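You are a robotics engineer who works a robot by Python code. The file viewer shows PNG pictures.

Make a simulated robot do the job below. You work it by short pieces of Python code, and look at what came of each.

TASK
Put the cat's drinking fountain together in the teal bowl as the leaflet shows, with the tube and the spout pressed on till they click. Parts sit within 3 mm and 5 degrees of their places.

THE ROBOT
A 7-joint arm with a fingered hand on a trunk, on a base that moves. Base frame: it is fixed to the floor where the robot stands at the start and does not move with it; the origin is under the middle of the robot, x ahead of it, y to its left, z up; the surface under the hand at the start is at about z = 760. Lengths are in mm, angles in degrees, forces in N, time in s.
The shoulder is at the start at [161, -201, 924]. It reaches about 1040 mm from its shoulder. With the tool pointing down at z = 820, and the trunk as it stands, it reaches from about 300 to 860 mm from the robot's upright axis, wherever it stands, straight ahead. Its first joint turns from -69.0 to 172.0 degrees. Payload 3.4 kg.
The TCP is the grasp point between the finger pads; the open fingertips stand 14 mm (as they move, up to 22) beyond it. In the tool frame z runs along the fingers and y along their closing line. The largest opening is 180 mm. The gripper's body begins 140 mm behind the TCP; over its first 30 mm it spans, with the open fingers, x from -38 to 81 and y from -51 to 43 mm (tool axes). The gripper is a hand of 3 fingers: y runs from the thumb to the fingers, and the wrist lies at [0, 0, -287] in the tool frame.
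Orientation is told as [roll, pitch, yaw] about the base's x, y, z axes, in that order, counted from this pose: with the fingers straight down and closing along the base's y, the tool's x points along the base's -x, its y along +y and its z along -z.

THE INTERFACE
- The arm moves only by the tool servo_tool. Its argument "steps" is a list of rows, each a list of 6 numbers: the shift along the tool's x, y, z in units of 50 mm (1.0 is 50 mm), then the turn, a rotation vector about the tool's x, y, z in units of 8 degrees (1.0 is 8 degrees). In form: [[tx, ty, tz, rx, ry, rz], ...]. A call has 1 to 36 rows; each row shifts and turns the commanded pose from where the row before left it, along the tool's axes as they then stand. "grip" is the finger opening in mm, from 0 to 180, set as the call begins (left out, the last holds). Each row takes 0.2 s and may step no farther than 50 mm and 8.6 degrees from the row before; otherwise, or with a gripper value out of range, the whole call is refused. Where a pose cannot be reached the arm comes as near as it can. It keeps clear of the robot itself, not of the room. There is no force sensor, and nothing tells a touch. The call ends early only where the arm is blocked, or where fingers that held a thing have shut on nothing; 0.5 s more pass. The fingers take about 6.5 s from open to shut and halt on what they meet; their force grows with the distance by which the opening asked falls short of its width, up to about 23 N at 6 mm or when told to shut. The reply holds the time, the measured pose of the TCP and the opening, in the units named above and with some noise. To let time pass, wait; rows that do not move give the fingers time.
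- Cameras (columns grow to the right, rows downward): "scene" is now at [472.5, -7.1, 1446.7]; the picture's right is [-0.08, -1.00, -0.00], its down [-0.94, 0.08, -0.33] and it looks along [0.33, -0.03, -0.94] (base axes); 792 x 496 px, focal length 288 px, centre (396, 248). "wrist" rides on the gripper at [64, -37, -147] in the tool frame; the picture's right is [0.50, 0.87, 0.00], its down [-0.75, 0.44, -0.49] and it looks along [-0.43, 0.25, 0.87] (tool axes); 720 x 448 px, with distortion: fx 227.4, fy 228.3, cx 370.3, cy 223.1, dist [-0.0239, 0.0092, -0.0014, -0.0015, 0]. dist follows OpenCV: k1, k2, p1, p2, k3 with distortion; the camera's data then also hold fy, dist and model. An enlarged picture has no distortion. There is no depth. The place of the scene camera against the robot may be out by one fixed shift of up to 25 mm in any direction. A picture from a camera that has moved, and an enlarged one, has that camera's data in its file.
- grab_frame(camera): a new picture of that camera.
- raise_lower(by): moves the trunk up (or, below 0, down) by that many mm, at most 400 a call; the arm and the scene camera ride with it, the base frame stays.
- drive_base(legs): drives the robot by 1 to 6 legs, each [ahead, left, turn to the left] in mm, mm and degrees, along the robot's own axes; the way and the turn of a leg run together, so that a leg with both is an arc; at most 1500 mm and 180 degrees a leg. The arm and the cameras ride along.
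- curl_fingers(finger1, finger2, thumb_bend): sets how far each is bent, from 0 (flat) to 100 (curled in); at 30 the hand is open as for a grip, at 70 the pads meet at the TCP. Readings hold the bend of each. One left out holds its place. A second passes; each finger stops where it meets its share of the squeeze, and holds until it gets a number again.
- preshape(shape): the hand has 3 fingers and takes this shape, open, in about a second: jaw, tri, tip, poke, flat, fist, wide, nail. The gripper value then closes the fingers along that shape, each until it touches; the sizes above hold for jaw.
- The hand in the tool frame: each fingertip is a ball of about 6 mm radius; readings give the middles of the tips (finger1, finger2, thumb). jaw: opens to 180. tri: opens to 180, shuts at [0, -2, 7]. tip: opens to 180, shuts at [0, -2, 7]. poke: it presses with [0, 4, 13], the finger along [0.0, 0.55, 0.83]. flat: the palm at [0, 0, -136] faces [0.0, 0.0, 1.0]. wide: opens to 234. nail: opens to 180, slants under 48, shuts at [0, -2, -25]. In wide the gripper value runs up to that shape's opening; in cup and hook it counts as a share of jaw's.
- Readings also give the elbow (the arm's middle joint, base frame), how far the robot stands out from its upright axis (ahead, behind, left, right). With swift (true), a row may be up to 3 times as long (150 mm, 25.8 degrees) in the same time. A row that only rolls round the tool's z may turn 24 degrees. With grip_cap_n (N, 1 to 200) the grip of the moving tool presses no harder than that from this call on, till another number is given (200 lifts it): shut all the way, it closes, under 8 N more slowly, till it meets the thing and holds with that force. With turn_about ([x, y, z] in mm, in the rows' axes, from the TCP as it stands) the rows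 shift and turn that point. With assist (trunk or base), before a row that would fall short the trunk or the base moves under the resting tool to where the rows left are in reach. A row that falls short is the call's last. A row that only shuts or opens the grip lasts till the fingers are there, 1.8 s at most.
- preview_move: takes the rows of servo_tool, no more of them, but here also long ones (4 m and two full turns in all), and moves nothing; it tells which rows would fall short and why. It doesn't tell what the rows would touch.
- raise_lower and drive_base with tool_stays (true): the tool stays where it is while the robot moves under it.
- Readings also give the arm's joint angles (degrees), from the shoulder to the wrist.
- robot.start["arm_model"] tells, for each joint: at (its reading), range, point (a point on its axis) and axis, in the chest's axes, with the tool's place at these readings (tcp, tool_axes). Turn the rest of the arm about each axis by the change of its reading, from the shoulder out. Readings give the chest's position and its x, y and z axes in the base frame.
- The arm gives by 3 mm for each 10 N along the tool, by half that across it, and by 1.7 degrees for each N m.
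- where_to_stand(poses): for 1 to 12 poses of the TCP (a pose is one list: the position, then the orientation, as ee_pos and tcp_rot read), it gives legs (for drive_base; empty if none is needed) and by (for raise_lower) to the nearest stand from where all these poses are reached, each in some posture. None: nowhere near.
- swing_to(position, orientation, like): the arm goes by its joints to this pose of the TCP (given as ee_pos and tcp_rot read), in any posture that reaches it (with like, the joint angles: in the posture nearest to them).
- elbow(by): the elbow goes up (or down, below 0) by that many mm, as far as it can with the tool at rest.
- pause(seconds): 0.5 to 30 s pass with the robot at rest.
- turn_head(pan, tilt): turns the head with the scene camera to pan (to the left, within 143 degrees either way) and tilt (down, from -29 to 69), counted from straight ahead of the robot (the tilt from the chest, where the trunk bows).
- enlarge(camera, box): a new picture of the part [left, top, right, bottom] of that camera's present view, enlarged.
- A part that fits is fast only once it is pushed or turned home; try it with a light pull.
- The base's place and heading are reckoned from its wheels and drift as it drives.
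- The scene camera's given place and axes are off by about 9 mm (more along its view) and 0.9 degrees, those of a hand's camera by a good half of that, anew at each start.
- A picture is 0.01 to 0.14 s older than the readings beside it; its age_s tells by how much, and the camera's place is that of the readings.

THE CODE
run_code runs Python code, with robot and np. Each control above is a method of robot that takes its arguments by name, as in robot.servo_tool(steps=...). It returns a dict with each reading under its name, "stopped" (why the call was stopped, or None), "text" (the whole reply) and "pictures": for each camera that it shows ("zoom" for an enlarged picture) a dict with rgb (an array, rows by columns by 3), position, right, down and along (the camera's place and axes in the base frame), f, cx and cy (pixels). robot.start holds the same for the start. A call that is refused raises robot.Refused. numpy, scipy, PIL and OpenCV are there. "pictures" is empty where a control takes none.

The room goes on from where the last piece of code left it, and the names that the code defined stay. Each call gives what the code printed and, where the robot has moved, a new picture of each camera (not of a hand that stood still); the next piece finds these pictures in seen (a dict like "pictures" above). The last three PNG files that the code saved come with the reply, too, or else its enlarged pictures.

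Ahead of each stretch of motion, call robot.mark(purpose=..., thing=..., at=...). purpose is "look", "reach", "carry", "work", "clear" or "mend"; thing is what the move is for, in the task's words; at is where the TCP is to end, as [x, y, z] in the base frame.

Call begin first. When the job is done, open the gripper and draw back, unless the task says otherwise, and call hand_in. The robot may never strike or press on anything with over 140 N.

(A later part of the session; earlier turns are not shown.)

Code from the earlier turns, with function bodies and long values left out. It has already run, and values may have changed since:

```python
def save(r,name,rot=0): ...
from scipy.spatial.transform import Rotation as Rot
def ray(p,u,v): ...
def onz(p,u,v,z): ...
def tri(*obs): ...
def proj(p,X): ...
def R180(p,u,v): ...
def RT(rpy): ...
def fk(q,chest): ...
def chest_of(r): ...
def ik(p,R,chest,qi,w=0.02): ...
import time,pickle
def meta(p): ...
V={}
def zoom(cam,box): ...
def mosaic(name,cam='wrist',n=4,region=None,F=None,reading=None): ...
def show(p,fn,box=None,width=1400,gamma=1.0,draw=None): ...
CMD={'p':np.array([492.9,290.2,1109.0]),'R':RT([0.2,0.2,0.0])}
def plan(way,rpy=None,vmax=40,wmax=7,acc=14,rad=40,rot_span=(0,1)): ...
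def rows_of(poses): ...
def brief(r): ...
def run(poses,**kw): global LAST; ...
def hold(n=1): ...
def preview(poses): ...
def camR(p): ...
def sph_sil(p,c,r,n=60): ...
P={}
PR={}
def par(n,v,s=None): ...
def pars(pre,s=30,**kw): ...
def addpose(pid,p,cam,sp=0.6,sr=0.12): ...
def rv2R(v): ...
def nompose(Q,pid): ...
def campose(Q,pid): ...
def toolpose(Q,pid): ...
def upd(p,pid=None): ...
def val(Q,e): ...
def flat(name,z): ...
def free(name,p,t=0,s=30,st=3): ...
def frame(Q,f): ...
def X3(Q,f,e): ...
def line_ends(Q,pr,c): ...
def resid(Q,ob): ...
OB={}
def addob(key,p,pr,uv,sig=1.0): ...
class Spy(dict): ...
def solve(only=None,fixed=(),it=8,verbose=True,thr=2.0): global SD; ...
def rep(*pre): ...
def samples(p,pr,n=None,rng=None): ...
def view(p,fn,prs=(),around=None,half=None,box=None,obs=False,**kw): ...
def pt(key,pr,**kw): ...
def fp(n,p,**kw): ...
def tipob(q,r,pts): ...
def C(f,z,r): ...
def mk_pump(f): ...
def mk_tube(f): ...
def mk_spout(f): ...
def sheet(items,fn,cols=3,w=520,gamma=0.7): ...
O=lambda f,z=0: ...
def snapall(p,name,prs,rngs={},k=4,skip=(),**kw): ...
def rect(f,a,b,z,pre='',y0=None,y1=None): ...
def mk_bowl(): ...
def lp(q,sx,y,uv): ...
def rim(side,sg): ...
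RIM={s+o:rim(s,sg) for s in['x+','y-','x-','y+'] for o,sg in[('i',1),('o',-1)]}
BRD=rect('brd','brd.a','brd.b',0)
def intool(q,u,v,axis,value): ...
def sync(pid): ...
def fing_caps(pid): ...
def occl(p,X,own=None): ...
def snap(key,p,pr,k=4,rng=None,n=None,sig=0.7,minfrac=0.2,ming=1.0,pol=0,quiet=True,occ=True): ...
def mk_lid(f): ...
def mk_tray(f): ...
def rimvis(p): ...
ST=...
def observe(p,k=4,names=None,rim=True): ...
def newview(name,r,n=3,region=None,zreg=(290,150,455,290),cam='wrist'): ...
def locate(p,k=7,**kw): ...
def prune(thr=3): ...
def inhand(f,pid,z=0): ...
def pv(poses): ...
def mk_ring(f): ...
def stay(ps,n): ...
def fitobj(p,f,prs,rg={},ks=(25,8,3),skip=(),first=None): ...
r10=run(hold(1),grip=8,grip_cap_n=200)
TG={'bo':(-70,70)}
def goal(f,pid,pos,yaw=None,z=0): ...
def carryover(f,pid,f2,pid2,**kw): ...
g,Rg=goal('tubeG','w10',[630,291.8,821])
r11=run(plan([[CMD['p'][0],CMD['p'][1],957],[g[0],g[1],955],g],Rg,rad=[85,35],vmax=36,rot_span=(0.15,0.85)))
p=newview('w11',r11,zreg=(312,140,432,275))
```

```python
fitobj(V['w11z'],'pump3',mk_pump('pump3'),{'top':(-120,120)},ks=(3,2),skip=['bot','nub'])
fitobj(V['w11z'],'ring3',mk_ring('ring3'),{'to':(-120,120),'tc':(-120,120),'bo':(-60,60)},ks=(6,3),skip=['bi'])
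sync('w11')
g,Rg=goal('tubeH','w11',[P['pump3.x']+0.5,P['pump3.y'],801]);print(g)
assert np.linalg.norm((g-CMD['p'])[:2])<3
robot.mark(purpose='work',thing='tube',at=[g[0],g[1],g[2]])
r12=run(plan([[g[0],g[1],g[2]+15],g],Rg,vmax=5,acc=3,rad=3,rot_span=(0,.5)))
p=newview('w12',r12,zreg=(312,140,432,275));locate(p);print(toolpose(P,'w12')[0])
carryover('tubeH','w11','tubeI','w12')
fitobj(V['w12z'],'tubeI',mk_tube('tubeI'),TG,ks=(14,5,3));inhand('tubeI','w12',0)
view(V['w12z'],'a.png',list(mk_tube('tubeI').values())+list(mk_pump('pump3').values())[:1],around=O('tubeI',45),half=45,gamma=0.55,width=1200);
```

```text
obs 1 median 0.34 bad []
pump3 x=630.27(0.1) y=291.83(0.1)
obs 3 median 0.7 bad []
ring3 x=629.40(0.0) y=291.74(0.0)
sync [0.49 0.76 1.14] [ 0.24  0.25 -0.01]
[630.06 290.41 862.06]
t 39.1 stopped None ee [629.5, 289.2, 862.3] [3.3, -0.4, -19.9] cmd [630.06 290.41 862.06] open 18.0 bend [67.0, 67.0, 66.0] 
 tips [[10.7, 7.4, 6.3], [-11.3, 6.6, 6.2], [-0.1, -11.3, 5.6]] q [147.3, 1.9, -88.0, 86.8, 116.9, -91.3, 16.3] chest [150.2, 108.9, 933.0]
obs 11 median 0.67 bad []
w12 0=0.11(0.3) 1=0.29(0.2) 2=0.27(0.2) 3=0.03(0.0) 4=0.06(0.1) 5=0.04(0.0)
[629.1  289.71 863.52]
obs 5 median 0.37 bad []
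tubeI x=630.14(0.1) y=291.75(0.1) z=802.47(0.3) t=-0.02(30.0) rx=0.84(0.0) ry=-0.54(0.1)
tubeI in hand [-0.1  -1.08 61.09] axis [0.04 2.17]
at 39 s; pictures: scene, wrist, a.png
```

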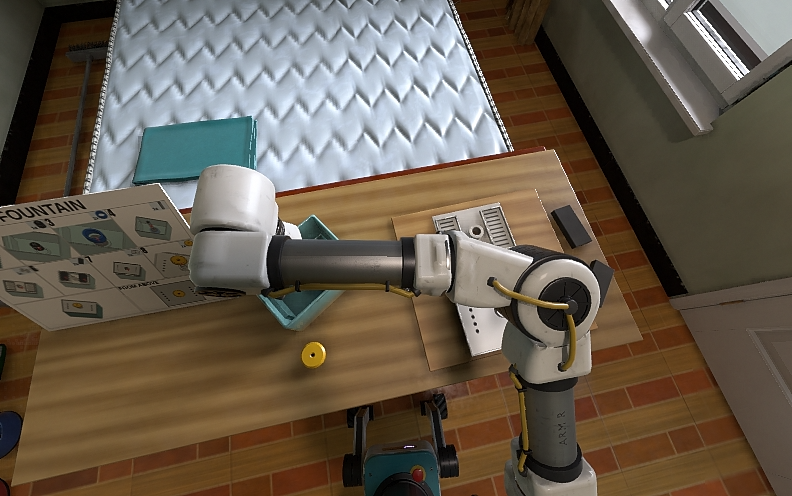

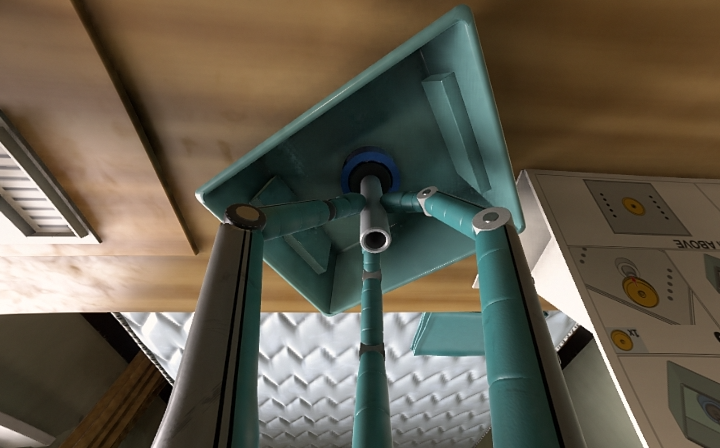

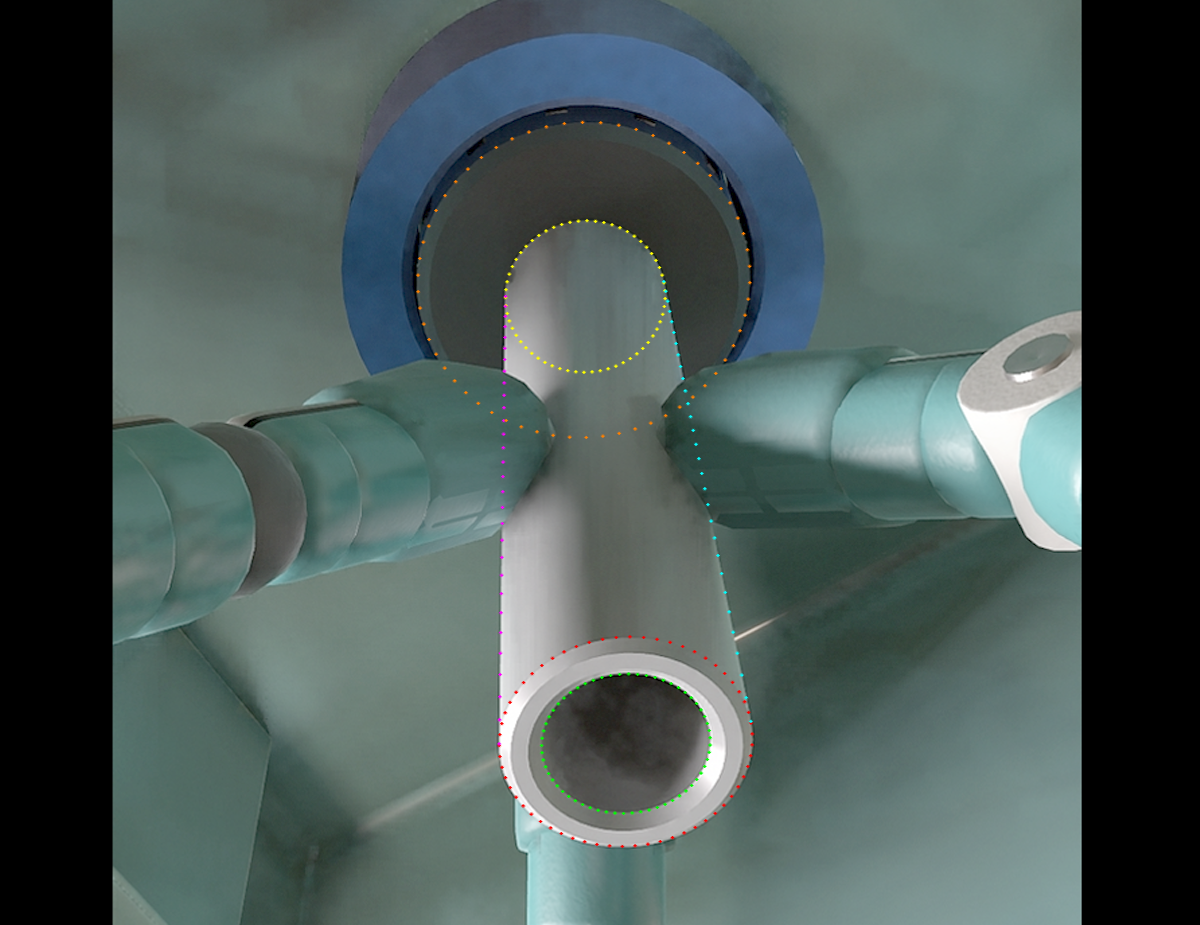

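```python
seat=CMD['p']+[0.5,0.9,0]
robot.mark(purpose='work',thing='tube',at=list(seat+[0,0,-1]))
r13=run(plan([seat+[0,0,-2],seat+[0,0,-8]],vmax=2.5,acc=2,rad=1))
p=newview('w13',r13,zreg=(312,140,432,275));locate(p);print(toolpose(P,'w13')[0])
carryover('tubeI','w12','tubeJ','w13')
fitobj(V['w13z'],'tubeJ',mk_tube('tubeJ'),TG,ks=(20,6,3));inhand('tubeJ','w13',0)
view(V['w13z'],'a.png',list(mk_tube('tubeJ').values())+list(mk_pump('pump3').values())[:1],around=O('tubeJ',45),half=45,gamma=0.55,width=1200);
```

```text
t 40.2 stopped None ee [629.7, 289.7, 859.9] [3.4, -0.4, -19.9] cmd [630.56 291.31 854.06] open 18.5 bend [68.0, 67.0, 66.0] 
 tips [[10.7, 7.4, 6.3], [-11.3, 6.6, 6.2], [-0.1, -11.3, 5.6]] q [146.9, 1.9, -88.1, 87.0, 116.5, -91.1, 16.4] chest [148.1, 108.5, 933.3]
obs 11 median 0.58 bad []
w13 0=1.45(0.2) 1=-0.04(0.2) 2=-0.82(0.2) 3=0.05(0.0) 4=-0.01(0.1) 5=-0.04(0.0)
[629.42 290.33 860.86]
obs 5 median 0.35 bad []
tubeJ x=629.99(0.1) y=291.71(0.1) z=800.89(0.3) t=-0.04(30.0) rx=0.14(0.0) ry=-0.09(0.1)
tubeJ in hand [ 0.24 -1.95 59.96] axis [-0.25  3.12]
at 40 s; pictures: scene, wrist, a.png
```

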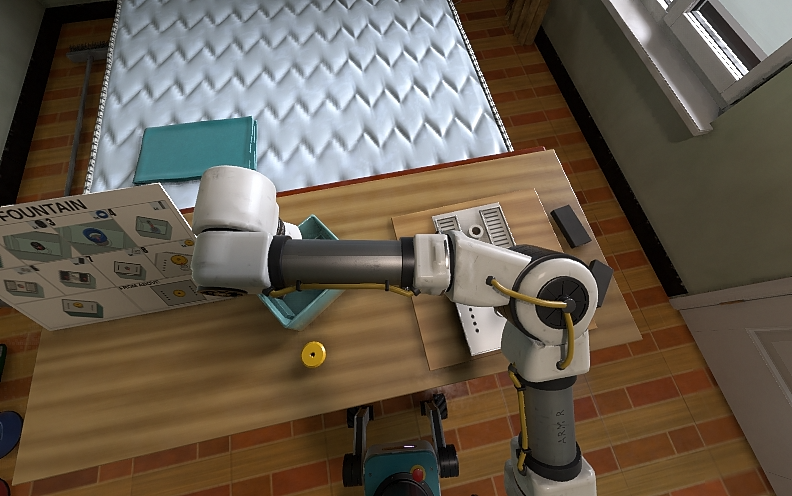

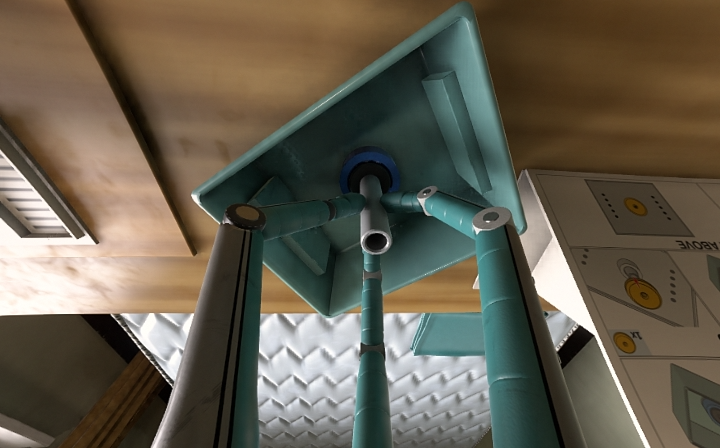

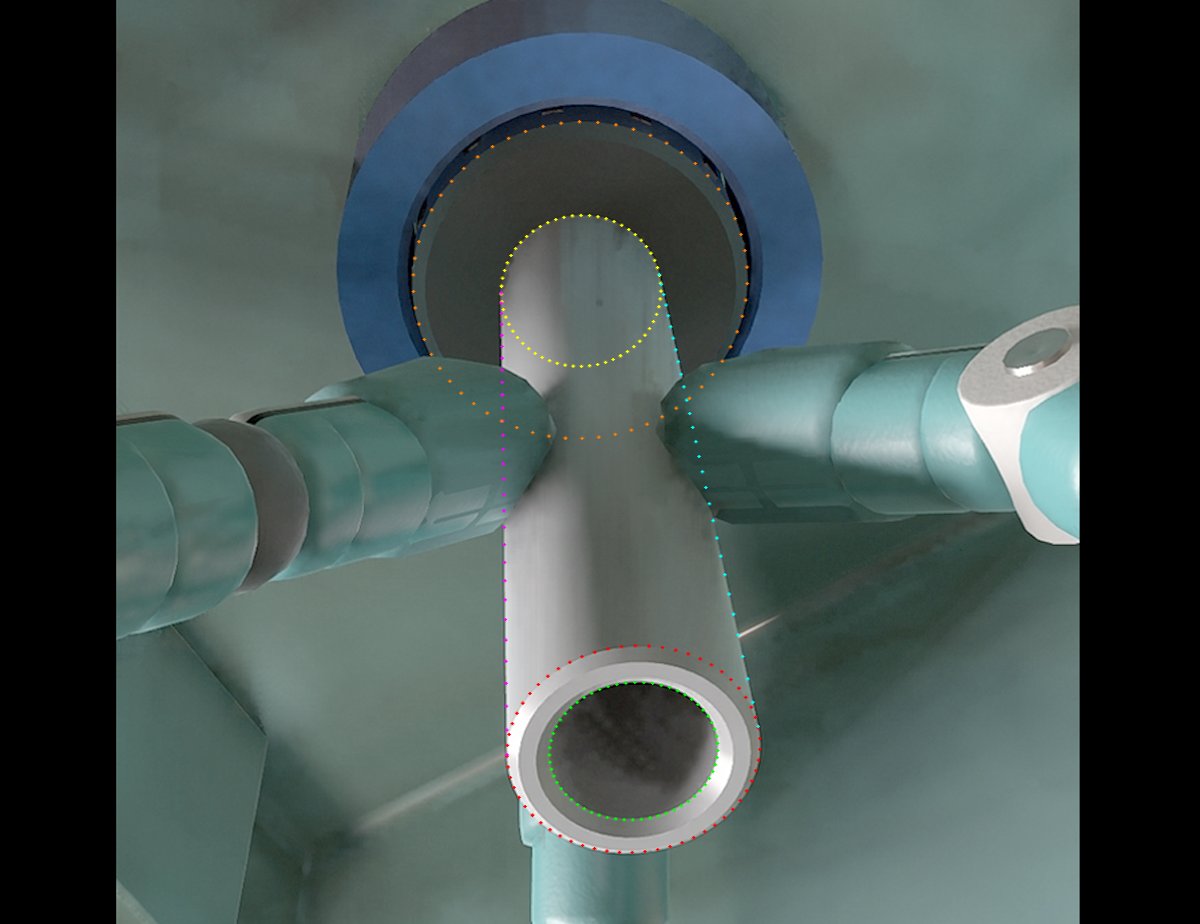

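```python
robot.mark(purpose='work',thing='tube',at=[CMD['p'][0],CMD['p'][1],863.2])
r14=run(plan([[CMD['p'][0],CMD['p'][1],863.2]],vmax=4,acc=3))
p=newview('w14',r14,zreg=(312,140,432,275));locate(p);print(toolpose(P,'w14')[0])
carryover('tubeJ','w13','tubeK','w14')
fitobj(V['w14z'],'tubeK',mk_tube('tubeK'),TG,ks=(20,6,3));inhand('tubeK','w14',0)
for v in['w12','w13','w14']:
    pars('pu'+v,x=630.2,y=291.8);flat('pu'+v,'tab.z B.fl');pars('ri'+v,x=629.5,y=291.6);flat('ri'+v,'tab.z B.sh')
    fitobj(V[v+'z'],'pu'+v,mk_pump('pu'+v),{'top':(-100,100)},ks=(6,2),skip=['bot','nub'])
    fitobj(V[v+'z'],'ri'+v,mk_ring('ri'+v),{'to':(-100,100),'tc':(-100,100),'bo':(-60,60)},ks=(6,3),skip=['bi','bo'])
sheet([(V[v+'z'],[],O('pump3',32),32) for v in['w13','w14']],'a.png',cols=2,w=800,gamma=0.5);
```

```text
t 41.5 stopped None ee [629.1, 289.2, 863.1] [3.1, -0.4, -19.9] cmd [630.56 291.31 863.2 ] open 17.7 bend [68.0, 67.0, 66.0] 
 tips [[9.9, 7.3, 5.6], [-11.3, 6.6, 6.2], [-0.3, -12.0, 4.6]] q [147.1, 1.7, -87.7, 86.6, 116.7, -91.7, 16.4] chest [149.7, 110.6, 932.8]
obs 11 median 0.66 bad []
w14 0=-0.36(0.3) 1=-0.78(0.2) 2=0.97(0.2) 3=0.06(0.0) 4=0.03(0.1) 5=0.05(0.0)
[629.04 290.4  863.33]
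obs 5 median 0.35 bad []
tubeK x=630.31(0.1) y=292.10(0.1) z=802.19(0.3) t=-0.04(30.0) rx=1.00(0.0) ry=-0.93(0.1)
tubeK in hand [-0.34 -1.22 61.17] axis [0.27 1.79]
obs 1 median 0.34 bad []
puw12 x=630.30(0.1) y=291.76(0.1)
obs 1 median 0.65 bad []
riw12 x=630.49(0.1) y=291.66(0.1)
obs 1 median 0.33 bad []
puw13 x=630.28(0.1) y=291.77(0.1)
obs 1 median 0.77 bad []
riw13 x=630.49(0.1) y=291.66(0.1)
obs 1 median 0.32 bad []
puw14 x=630.90(0.1) y=292.26(0.1)
obs 2 median 0.37 bad []
riw14 x=630.30(0.1) y=292.20(0.1)
at 41 s; pictures: scene, wrist, a.png
```

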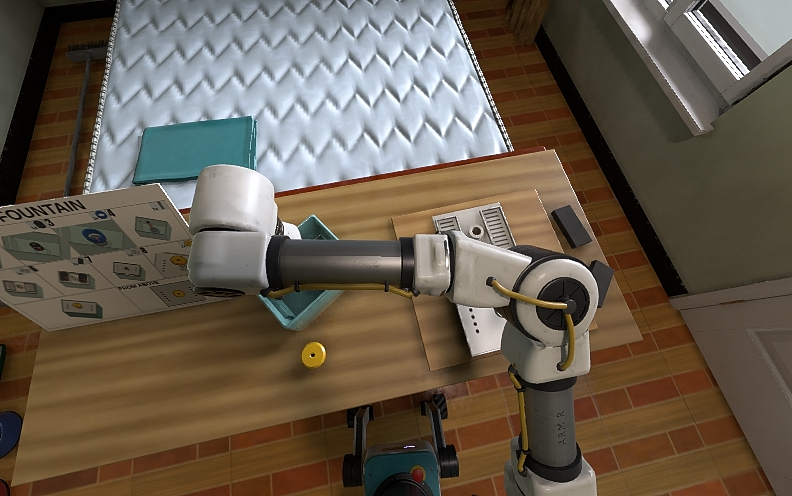

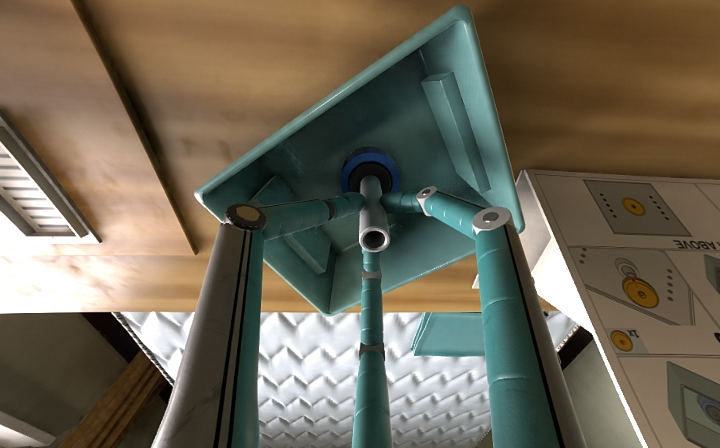

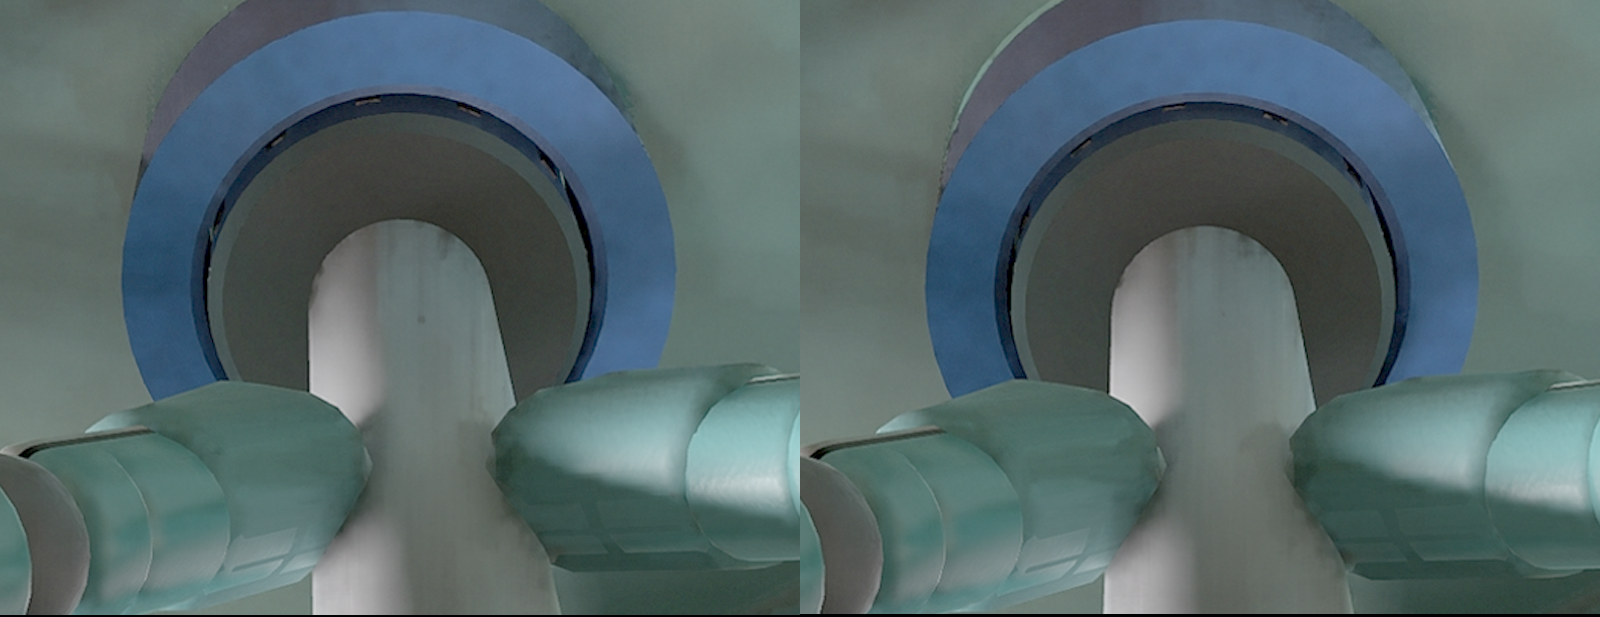

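```python
par('Pu.rt',18.4,1);par('Pu.ht',32,0.01)
for v in['w12','w13','w14']:
    for k in list(OB):
        if k[1].startswith(('pu'+v,'ri'+v)): OB.pop(k)
    f='puf'+v;free(f,O('pu'+v),st=0.01)
    fitobj(V[v+'z'],f,{'top':C(f,'Pu.h','Pu.r')},{'top':(-105,105)},ks=(2,2))
    f='pug'+v;free(f,O('pu'+v),st=0.01)
    upd(V[v+'z']);n=snap(f,V[v+'z'],C(f,'Pu.ht','Pu.rt'),k=3,rng=(-115,115),ming=0.3,occ=False,n=200)
    if n: solve(only=[f+'.']);rep(f)
    f='rif'+v;free(f,O('ring3'),st=0.01)
    fitobj(V[v+'z'],f,{'to':C(f,'Ri.h','Ri.ro')},{'to':(-105,105)},ks=(10,3,2))
```

```text
obs 1 median 0.17 bad []
obs 1 median 0.02 bad []
pufw12 x=630.12(0.2) y=291.71(0.1) z=769.01(0.9) t=0.00(30.0) rx=0.00(0.0) ry=0.00(0.0)
obs 1 median 0.17 bad []
pugw12 x=629.94(0.2) y=291.65(0.1) z=769.18(0.8) t=-0.00(30.0) rx=-0.00(0.0) ry=-0.00(0.0)
obs 1 median 0.05 bad []
rifw12 x=629.23(0.1) y=291.60(0.1) z=774.68(0.6) t=0.00(30.0) rx=-0.00(0.0) ry=0.00(0.0)
obs 1 median 0.19 bad []
obs 1 median 0.02 bad []
pufw13 x=630.11(0.2) y=291.72(0.1) z=768.96(0.8) t=0.00(30.0) rx=-0.00(0.0) ry=0.00(0.0)
obs 1 median 0.21 bad []
pugw13 x=629.91(0.2) y=291.66(0.1) z=769.09(0.8) t=0.00(30.0) rx=0.00(0.0) ry=0.00(0.0)
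obs 1 median 0.07 bad []
rifw13 x=629.23(0.1) y=291.63(0.1) z=774.71(0.6) t=-0.00(30.0) rx=-0.00(0.0) ry=0.00(0.0)
obs 1 median 0.23 bad []
obs 1 median 0.33 bad []
pufw14 x=630.41(0.2) y=292.14(0.1) z=770.13(0.9) t=0.00(30.0) rx=0.00(0.0) ry=0.00(0.0)
obs 1 median 0.34 bad []
pugw14 x=630.14(0.2) y=292.03(0.1) z=770.52(0.8) t=-0.00(30.0) rx=0.00(0.0) ry=-0.00(0.0)
obs 1 median 0.31 bad []
rifw14 x=630.07(0.1) y=292.13(0.1) z=774.60(0.6) t=-0.00(30.0) rx=0.00(0.0) ry=0.00(0.0)
at 41 s; pictures: none, as the robot has not moved
```

```python
for k in list(OB):
    if k[1].startswith(('puf','pug','rif')) or k[1] in('tray.oy+','tray.oy-'): OB.pop(k)
pars('T',px=59,py0=35,py1=88,ph=16,pw=2.5,sy0=46,sy1=77,sdx=12)
def mk_pockets(f):
    d={}
    for s in['','-']:
        n='-' if s=='' else ''
        for nm,x,y0,y1 in[('o','T.px',f'{s}T.py0',f'{s}T.py1'),('i','T.pxi',f'{s}T.py0i',f'{s}T.py1i')]:
            d.update(rect(f,x,None,'T.ph','p'+s+nm,y0,y1))
    return d
pars('T',pxi=56.5,py0i=37.5,py1i=85.5)
qs=sheet([(V['w10'],mk_pockets('tray'),X3(P,'tray',(0,45,10)),80),(V['w9'],mk_pockets('tray'),X3(P,'tray',(0,0,10)),105),(V['s2'],mk_pockets('tray'),O('tray'),85),(V['w6'],mk_pockets('tray'),X3(P,'tray',(45,45,10)),50)],'a.png',cols=2,w=900,gamma=1)
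```

```text
at 41 s; pictures: a.png
```

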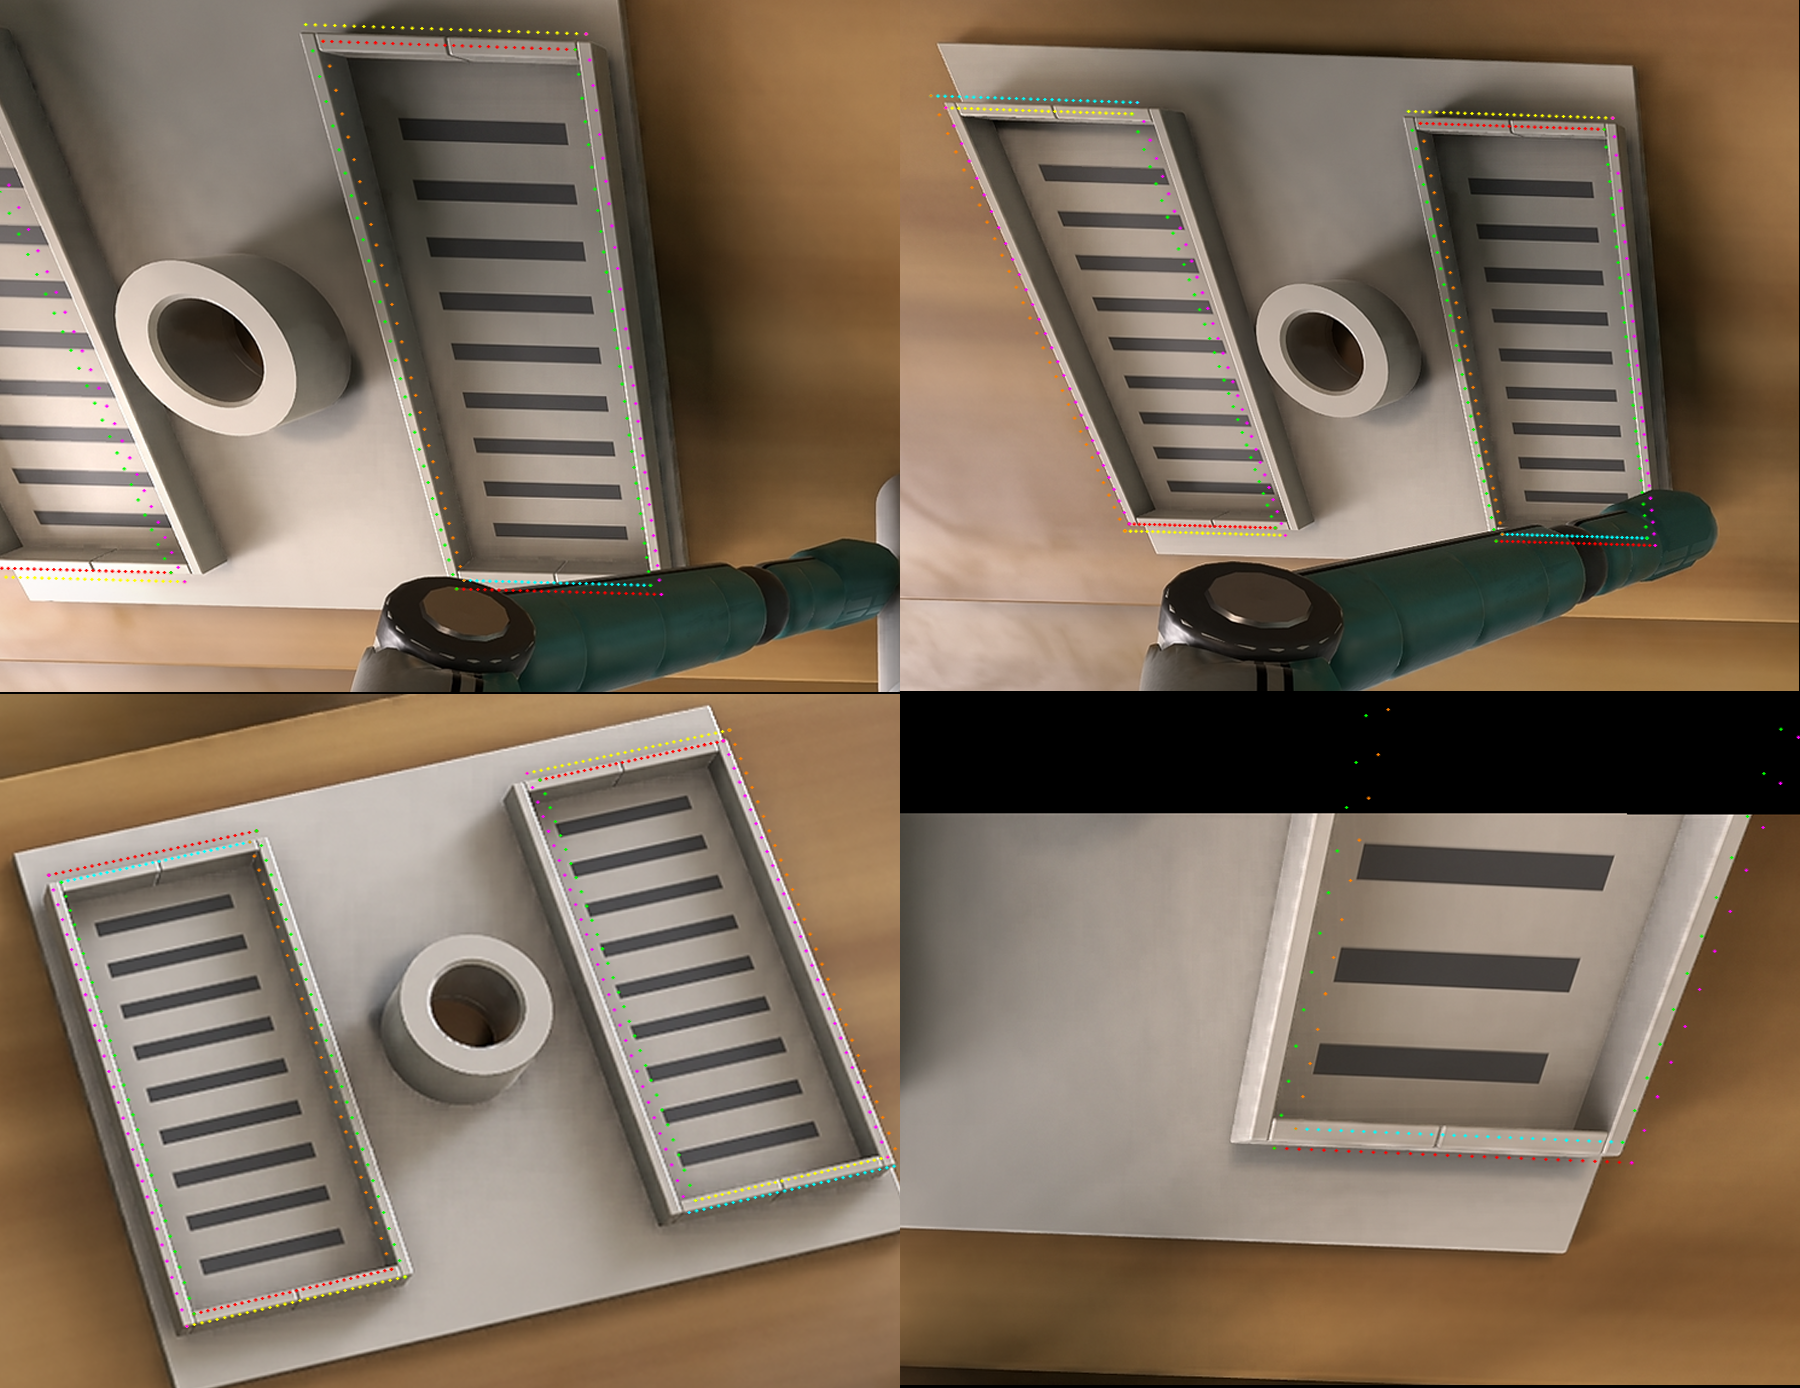

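```python
def tp_(q,sx,y,uv,kind='p'):
    e=(sx+'T.px',y,'T.ph') if kind=='p' else (sx+'T.a',y,'T.h')
    addob(f'tr{kind}{sx}{y}',q,('p','tray',e),uv,1.5)
for a in [('-','T.py0',(302,34)),('-','T.py1',(592,43)),('','-T.py0',(191,574)),('','-T.b',(30,599),'b')]: tp_(qs[0],*a)
for a in [('-','-T.py1',(945,104)),('-','-T.py0',(1157,110)),('-','T.py0',(1404,117)),('-','T.py1',(1616,124)),('','-T.py0',(1293,529)),('','-T.py1',(1131,526)),('-','-T.b',(937,45),'b'),('-','T.b',(1632,66),'b'),('','-T.b',(1157,553),'b')]: tp_(qs[1],*a)
for a in [('','T.py1',(50,884)),('','T.py0',(266,838)),('-','T.py0',(412,1274)),('-','T.py1',(185,1326)),('','-T.py0',(513,785)),('','-T.py1',(724,741)),('-','-T.py0',(670,1215)),('-','-T.py1',(893,1164)),('','T.b',(15,853),'b'),('','-T.b',(709,706),'b')]: tp_(qs[2],*a)
for a in [('','T.py0',(1252,1142)),('','T.py1',(1619,1155)),('','T.b',(1566,1252),'b')]: tp_(qs[3],*a)
solve(only=['T.p'],verbose=False)
P['T.pxi']=P['T.px']-2.5;P['T.py0i']=P['T.py0']+2.5;P['T.py1i']=P['T.py1']-2.5
pars('T',sy0=43,sy1=76,sdx=11,sw=2,sz=4.2)
addob('sl1',qs[0],('p','tray',('-4*T.sdx -T.sw','T.sy0','T.sz')),(399,118),1.5);addob('sl2',qs[0],('p','tray',('-4*T.sdx T.sw','T.sy1','T.sz')),(568,146),1.5);addob('sl3',qs[0],('p','tray',('4*T.sdx T.sw','T.sy1','T.sz')),(628,540),1.5)
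addob('sl3',qs[3],('p','tray',('4*T.sdx T.sw','T.sy1','T.sz')),(1540,1083),1.5)
solve(only=['T.s'],verbose=False)
def mk_tray(f):
    d={k:v for k,v in rect(f,'T.a','T.b','T.h','o').items() if 'x' in k};d['ho']=C(f,'T.hh','T.ro')
    for s in['','-']:
        for i in(-4,-2,0,2,4):
            for e in['','-']: d[f's{s}_{i}_{e}']=('l',f,(f'{i}*T.sdx {e}T.sw',s+'T.sy0','T.sz'),(f'{i}*T.sdx {e}T.sw',s+'T.sy1','T.sz'))
    return d
ST['tray']=(mk_tray('tray'),{})
for k in list(OB):
    if k[1]=='tray.hi': OB.pop(k)
for v in['w1','s2','w6','w9','w10','w11']: observe(V[v],2,names=['tray'],rim=False)
t=time.time();solve();print(time.time()-t);rep('T','tray','wrist','bowl','tab','brd')
```

```text
obs 480 median 0.31 bad [(('w2', 'ledge-B.ly'), 2.4), (('w2', 'ledge-B.bi'), 2.5), (('w1', 'bowl.lb'), 2.4), (('w10', 'trp-T.py0'), 3.6), (('w10', 'sl1'), 7.3), (('w1', 'tray.s_-2_-'), 3.8)]
5.359995126724243
T a=71.81(0.1) b=91.60(0.2) h=3.94(0.2) hh=24.17(0.2) ro=18.01(0.1) ri=10.64 px=57.92(0.1) py0=32.31(0.2) py1=87.76(0.2) ph=12.95(0.3) pw=2.50 sy0=43.77(0.4) sy1=77.57(0.2) sdx=11.22(0.0) pxi=55.40 py0i=34.91 py1i=85.26 sw=3.86(0.0) sz=4.43(0.2)
tray x=712.32(0.5) y=-117.43(0.4) t=8.78(0.1)
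wrist 0=-1.15(0.3) 1=-0.77(0.3) 2=0.31(0.6) 3=0.35(0.0) 4=0.00(0.0) 5=-0.13(0.1)
bowl x=631.07(0.4) y=292.09(0.3) t=40.52(0.1)
tab z=760.12(0.5)
brd h=7.80(0.2) x=618.88(0.6) y=-136.99(0.5) t=8.77(0.1) a=188.46(0.3) b=198.83(0.3)
at 41 s; pictures: none, as the robot has not moved
```

```python
for k in list(OB):
    if k[1].startswith(('tray.s','sl')): OB.pop(k)
pars('T',sy0=43,sy1=77,sdx=11,sw=2,sz=4.2,sx=1.5)
addob('sl1',qs[0],('p','tray',('T.sx -4*T.sdx -T.sw','T.sy0','T.sz')),(399,118),1.5);addob('sl2',qs[0],('p','tray',('T.sx -4*T.sdx T.sw','T.sy1','T.sz')),(568,146),1.5);addob('sl3',qs[0],('p','tray',('T.sx 4*T.sdx T.sw','T.sy1','T.sz')),(628,540),1.5)
addob('sl3',qs[3],('p','tray',('T.sx 4*T.sdx T.sw','T.sy1','T.sz')),(1540,1083),1.5)
solve(only=['T.s']);rep('T')
def mk_tray(f):
    d={k:v for k,v in rect(f,'T.a','T.b','T.h','o').items() if 'x' in k};d['ho']=C(f,'T.hh','T.ro')
    for s in['','-']:
        for i in(-4,-2,0,2,4):
            for e in['','-']: d[f's{s}_{i}_{e}']=('l',f,(f'T.sx {i}*T.sdx {e}T.sw',s+'T.sy0','T.sz'),(f'T.sx {i}*T.sdx {e}T.sw',s+'T.sy1','T.sz'))
    return d
ST['tray']=(mk_tray('tray'),{})
for v in['w1','s2','w6','w9','w10','w11']: observe(V[v],2,names=['tray'],rim=False)
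solve();rep('T','tray','wrist','bowl','tab','brd')
```

```text
obs 4 median 0.07 bad []
T a=71.81 b=91.60 h=3.94 hh=24.17 ro=18.01 ri=10.64 px=57.92 py0=32.31 py1=87.76 ph=12.95 pw=2.50 sy0=42.83(0.4) sy1=77.51(0.2) sdx=11.19(0.0) pxi=55.40 py0i=34.91 py1i=85.26 sw=2.04(0.2) sz=4.66(0.3) sx=1.96(0.2)
obs 523 median 0.29 bad [(('w2', 'ledge-B.ly'), 2.4), (('w2', 'ledge-B.bi'), 2.5), (('w1', 'bowl.lb'), 2.4), (('w10', 'trp-T.py0'), 3.6)]
T a=71.80(0.1) b=91.62(0.2) h=3.85(0.2) hh=24.07(0.2) ro=18.02(0.1) ri=10.64 px=57.91(0.1) py0=32.31(0.2) py1=87.79(0.2) ph=12.85(0.3) pw=2.50 sy0=42.79(0.4) sy1=77.57(0.2) sdx=11.22(0.0) pxi=55.40 py0i=34.91 py1i=85.26 sw=1.89(0.0) sz=4.47(0.2) sx=1.92(0.0)
tray x=712.36(0.5) y=-117.41(0.4) t=8.78(0.1)
wrist 0=-1.15(0.3) 1=-0.78(0.3) 2=0.35(0.6) 3=0.35(0.0) 4=0.00(0.0) 5=-0.13(0.1)
bowl x=631.08(0.4) y=292.09(0.3) t=40.52(0.1)
tab z=760.11(0.5)
brd h=7.83(0.2) x=618.86(0.6) y=-136.94(0.5) t=8.77(0.1) a=188.44(0.3) b=198.80(0.3)
at 41 s; pictures: none, as the robot has not moved
```

```python
prune()
robot.mark(purpose='work',thing='tube',at=[CMD['p'][0],CMD['p'][1],861])
run(plan([[CMD['p'][0]+0.7,CMD['p'][1]+0.3,859.5]],vmax=3,acc=3))
robot.mark(purpose='clear',thing='tube',at=[631,292,930])
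run(hold(1),grip=45)
x,y=P['tray.x'],P['tray.y']
robot.mark(purpose='reach',thing='filter tray',at=[x,y,791])
r15=run(plan([[CMD['p'][0],CMD['p'][1],945],[x+.5,y-1,905],[x+.5,y-1,818]],[0,0,-21.2],rad=[35,70],vmax=42,rot_span=(.1,.8)))
p=newview('w15',r15,zreg=None);locate(p);print(toolpose(P,'w15')[0])
s=newview('s15',r15,6,region=(235,205,370,335),zreg=None,cam='scene');locate(s)
free('tubeS',[630.3,291.8,800.5],st=2)
view(s,'a.png',mk_tube('tubeS'),around=O('tubeS',40),half=70,width=900);
```

```text
t 42.0 stopped None ee [629.9, 289.3, 861.5] [3.1, -0.4, -19.9] cmd [631.26 291.61 859.5 ] open 17.7 bend [68.0, 67.0, 66.0] 
 tips [[9.9, 7.3, 5.6], [-11.3, 6.6, 6.2], [-0.3, -12.0, 4.6]] q [146.9, 1.7, -87.7, 86.6, 116.5, -91.5, 16.3] chest [149.6, 110.5, 932.9]
t 43.4 stopped None ee [630.7, 290.4, 860.3] [3.1, -0.4, -19.9] cmd [631.26 291.61 859.5 ] open 44.8 bend [60.0, 60.0, 60.0] 
 tips [[24.2, 14.7, 6.9], [-24.1, 13.7, 6.6], [0.3, -28.3, 7.1]] q [146.8, 1.8, -87.8, 86.9, 116.4, -91.4, 16.4] chest [149.6, 110.6, 932.8]
t 47.2 stopped None ee [713.0, -120.5, 817.6] [-0.1, -0.2, -21.0] cmd [ 712.86 -118.41  818.  ] open 45.5 bend [60.0, 60.0, 60.0] 
 tips [[24.2, 14.4, 6.9], [-24.1, 13.7, 6.6], [0.3, -28.3, 7.1]] q [142.1, 46.3, -93.5, 100.5, 107.8, -100.2, -13.7] chest [150.7, 106.7, 933.9]
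obs 18 median 0.35 bad []
w15 0=0.41(0.3) 1=1.39(0.3) 2=0.48(0.2) 3=0.12(0.1) 4=-0.02(0.1) 5=-0.01(0.0)
[ 712.69 -118.98  817.52]
obs 9 median 1.01 bad []
s15 0=-0.03(0.5) 1=0.05(0.5) 2=-0.48(0.4) 3=0.01(0.0) 4=-0.02(0.0) 5=0.02(0.1)
at 47 s; pictures: scene, wrist, a.png
```

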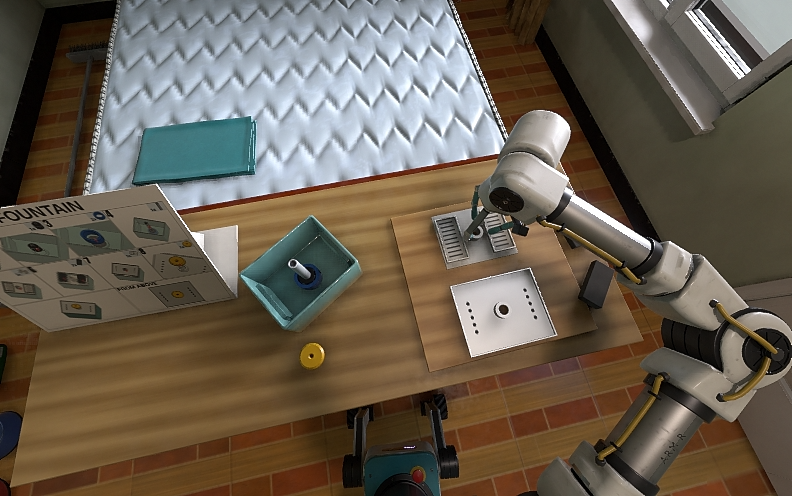

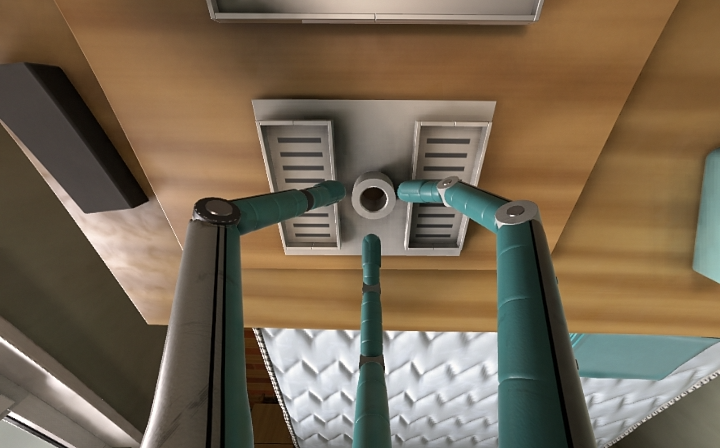

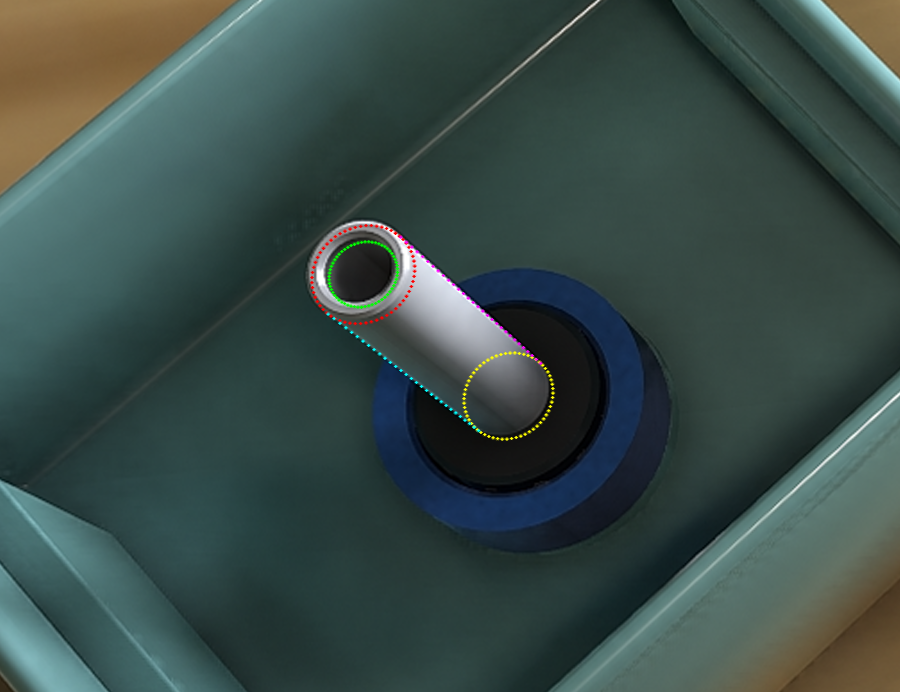

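```python
sync('w15')
run(plan([[P['tray.x'],P['tray.y'],806],[P['tray.x'],P['tray.y'],790.7]],[0,0,-21.2],vmax=9,acc=5,rad=6))
r16=run(hold(1),grip=26,grip_cap_n=14)
del ST['tray']
p=newview('w16',r16,zreg=None)
free('trayG',O('tray'),t=P['tray.t'],st=2)
def fitobj(p,f,prs,rg={},ks=(25,8,3),skip=(),first=None,occ=False):
    for i,k in enumerate(ks):
        snapall(p,f,prs if (i or not first) else {n:prs[n] for n in first},rg,k=k,skip=skip,occ=occ);solve(only=[f+'.'],verbose=i==len(ks)-1)
    rep(f)
fitobj(p,'trayG',mk_tray('trayG'),ks=(8,4,2),occ=True);inhand('trayG','w16');print(toolpose(P,'w16')[0])
view(p,'a.png',mk_tray('trayG'),around=O('trayG'),half=100,width=1000);
```

```text
sync [-0.16 -0.57 -0.48] [-0.01 -0.11  0.12]
t 48.5 stopped None ee [712.3, -119.3, 791.4] [-0.1, -0.1, -21.0] cmd [ 712.36 -117.41  790.7 ] open 45.5 bend [60.0, 60.0, 60.0] 
 tips [[24.2, 14.4, 6.9], [-24.1, 13.7, 6.6], [0.3, -28.3, 7.1]] q [139.8, 47.1, -93.9, 102.5, 106.0, -98.2, -12.9] chest [150.7, 106.7, 933.9]
t 49.7 stopped None ee [712.2, -119.3, 791.0] [0.0, -0.1, -21.0] cmd [ 712.36 -117.41  790.7 ] open 32.1 bend [63.0, 63.0, 63.0] 
 tips [[19.2, 10.5, 6.4], [-18.7, 9.7, 6.9], [0.0, -20.1, 5.6]] q [139.8, 47.1, -93.9, 102.5, 106.0, -98.1, -12.9] chest [150.8, 106.7, 933.9]
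obs 17 median 0.34 bad []
trayG x=712.70(0.1) y=-116.04(0.1) z=767.25(0.2) t=9.23(0.1) rx=-0.09(0.1) ry=0.14(0.1)
trayG in hand [-0.09  1.36 23.09] axis [-0.11  0.02]
[ 712.14 -117.23  790.34]
at 50 s; pictures: scene, wrist, a.png
```

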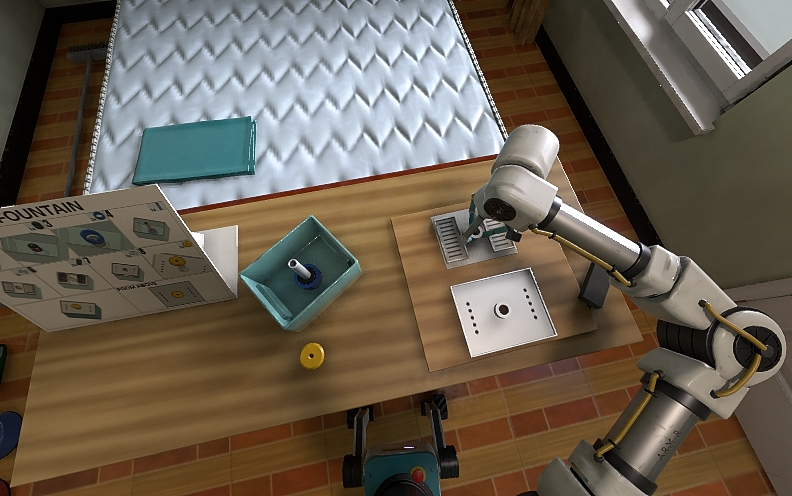

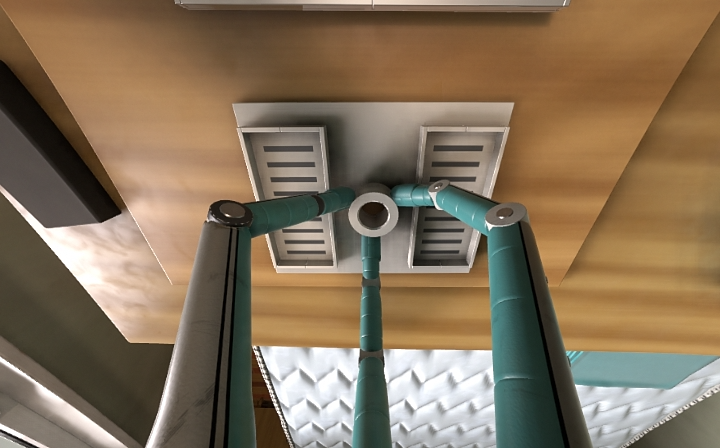

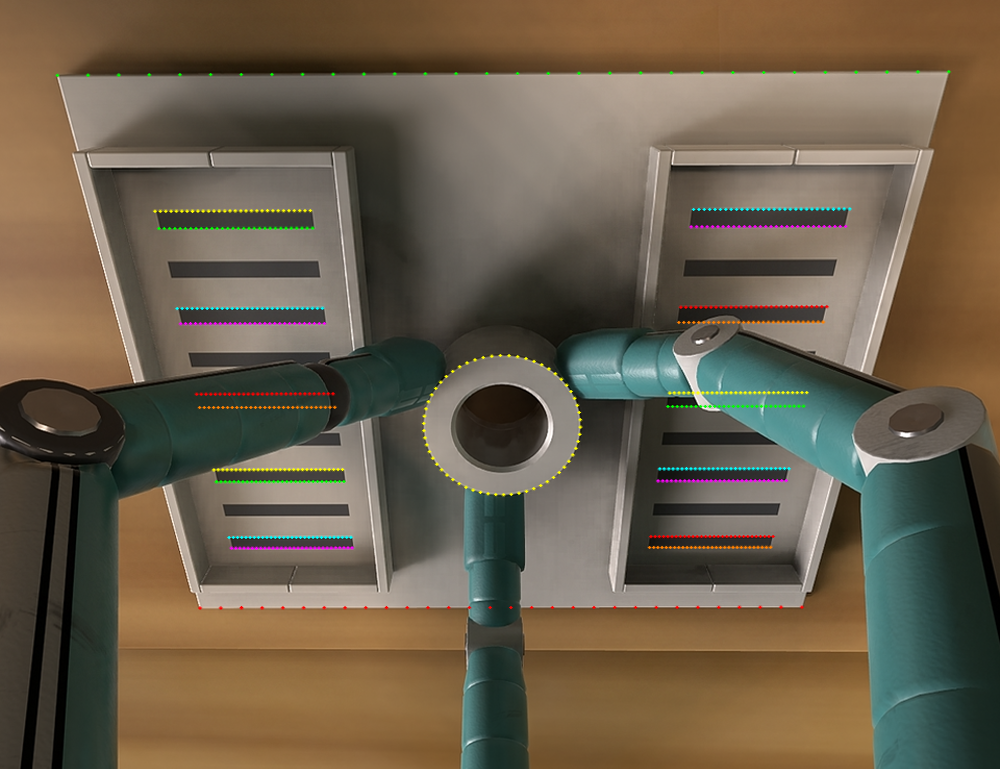

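```python
sync('w16')
g,Rg=goal('trayG','w16',[630.6,291.6,906],yaw=P['bowl.t']);print(g)
ps=plan([[CMD['p'][0],CMD['p'][1],962],[g[0],g[1],955],g],Rg,rad=[110,24],vmax=38,acc=11,rot_span=(0.15,0.85))
assert pv(ps)
robot.mark(purpose='carry',thing='filter tray',at=[g[0],g[1],848])
r17=run(ps)
p=newview('w17',r17,zreg=(312,180,432,255));print(toolpose(P,'w17')[0])
carryover('trayG','w16','trayH','w17')
fitobj(p,'trayH',mk_tray('trayH'),ks=(8,4,2),occ=True);inhand('trayH','w17')
view(p,'a.png',list(mk_tray('trayH').values())+[RIM['x-o'],RIM['x-i']]+list(mk_spout('spout').values())+list(BRD.values()),width=1500);
```

```text
sync [-0.22  0.18 -0.36] [-0.11  0.03  0.12]
[630.71 290.23 929.09]
t 53.8 stopped None ee [631.1, 288.4, 932.7] [0.1, 0.1, 10.2] cmd [630.71 290.23 929.09] open 32.5 bend [63.0, 63.0, 63.0] 
 tips [[18.9, 12.2, 6.9], [-19.2, 10.9, 7.4], [0.0, -20.1, 5.6]] q [150.2, -2.9, -82.0, 74.1, 118.8, -103.3, -17.6] chest [151.3, 110.3, 931.6]
[631.16 287.95 933.69]
obs 17 median 0.35 bad []
trayH x=630.77(0.1) y=289.41(0.1) z=911.07(0.2) t=40.84(0.1) rx=-0.90(0.1) ry=-0.05(0.1)
trayH in hand [ 0.13  1.47 22.62] axis [-0.14  0.99]
at 54 s; pictures: scene, wrist, a.png
```

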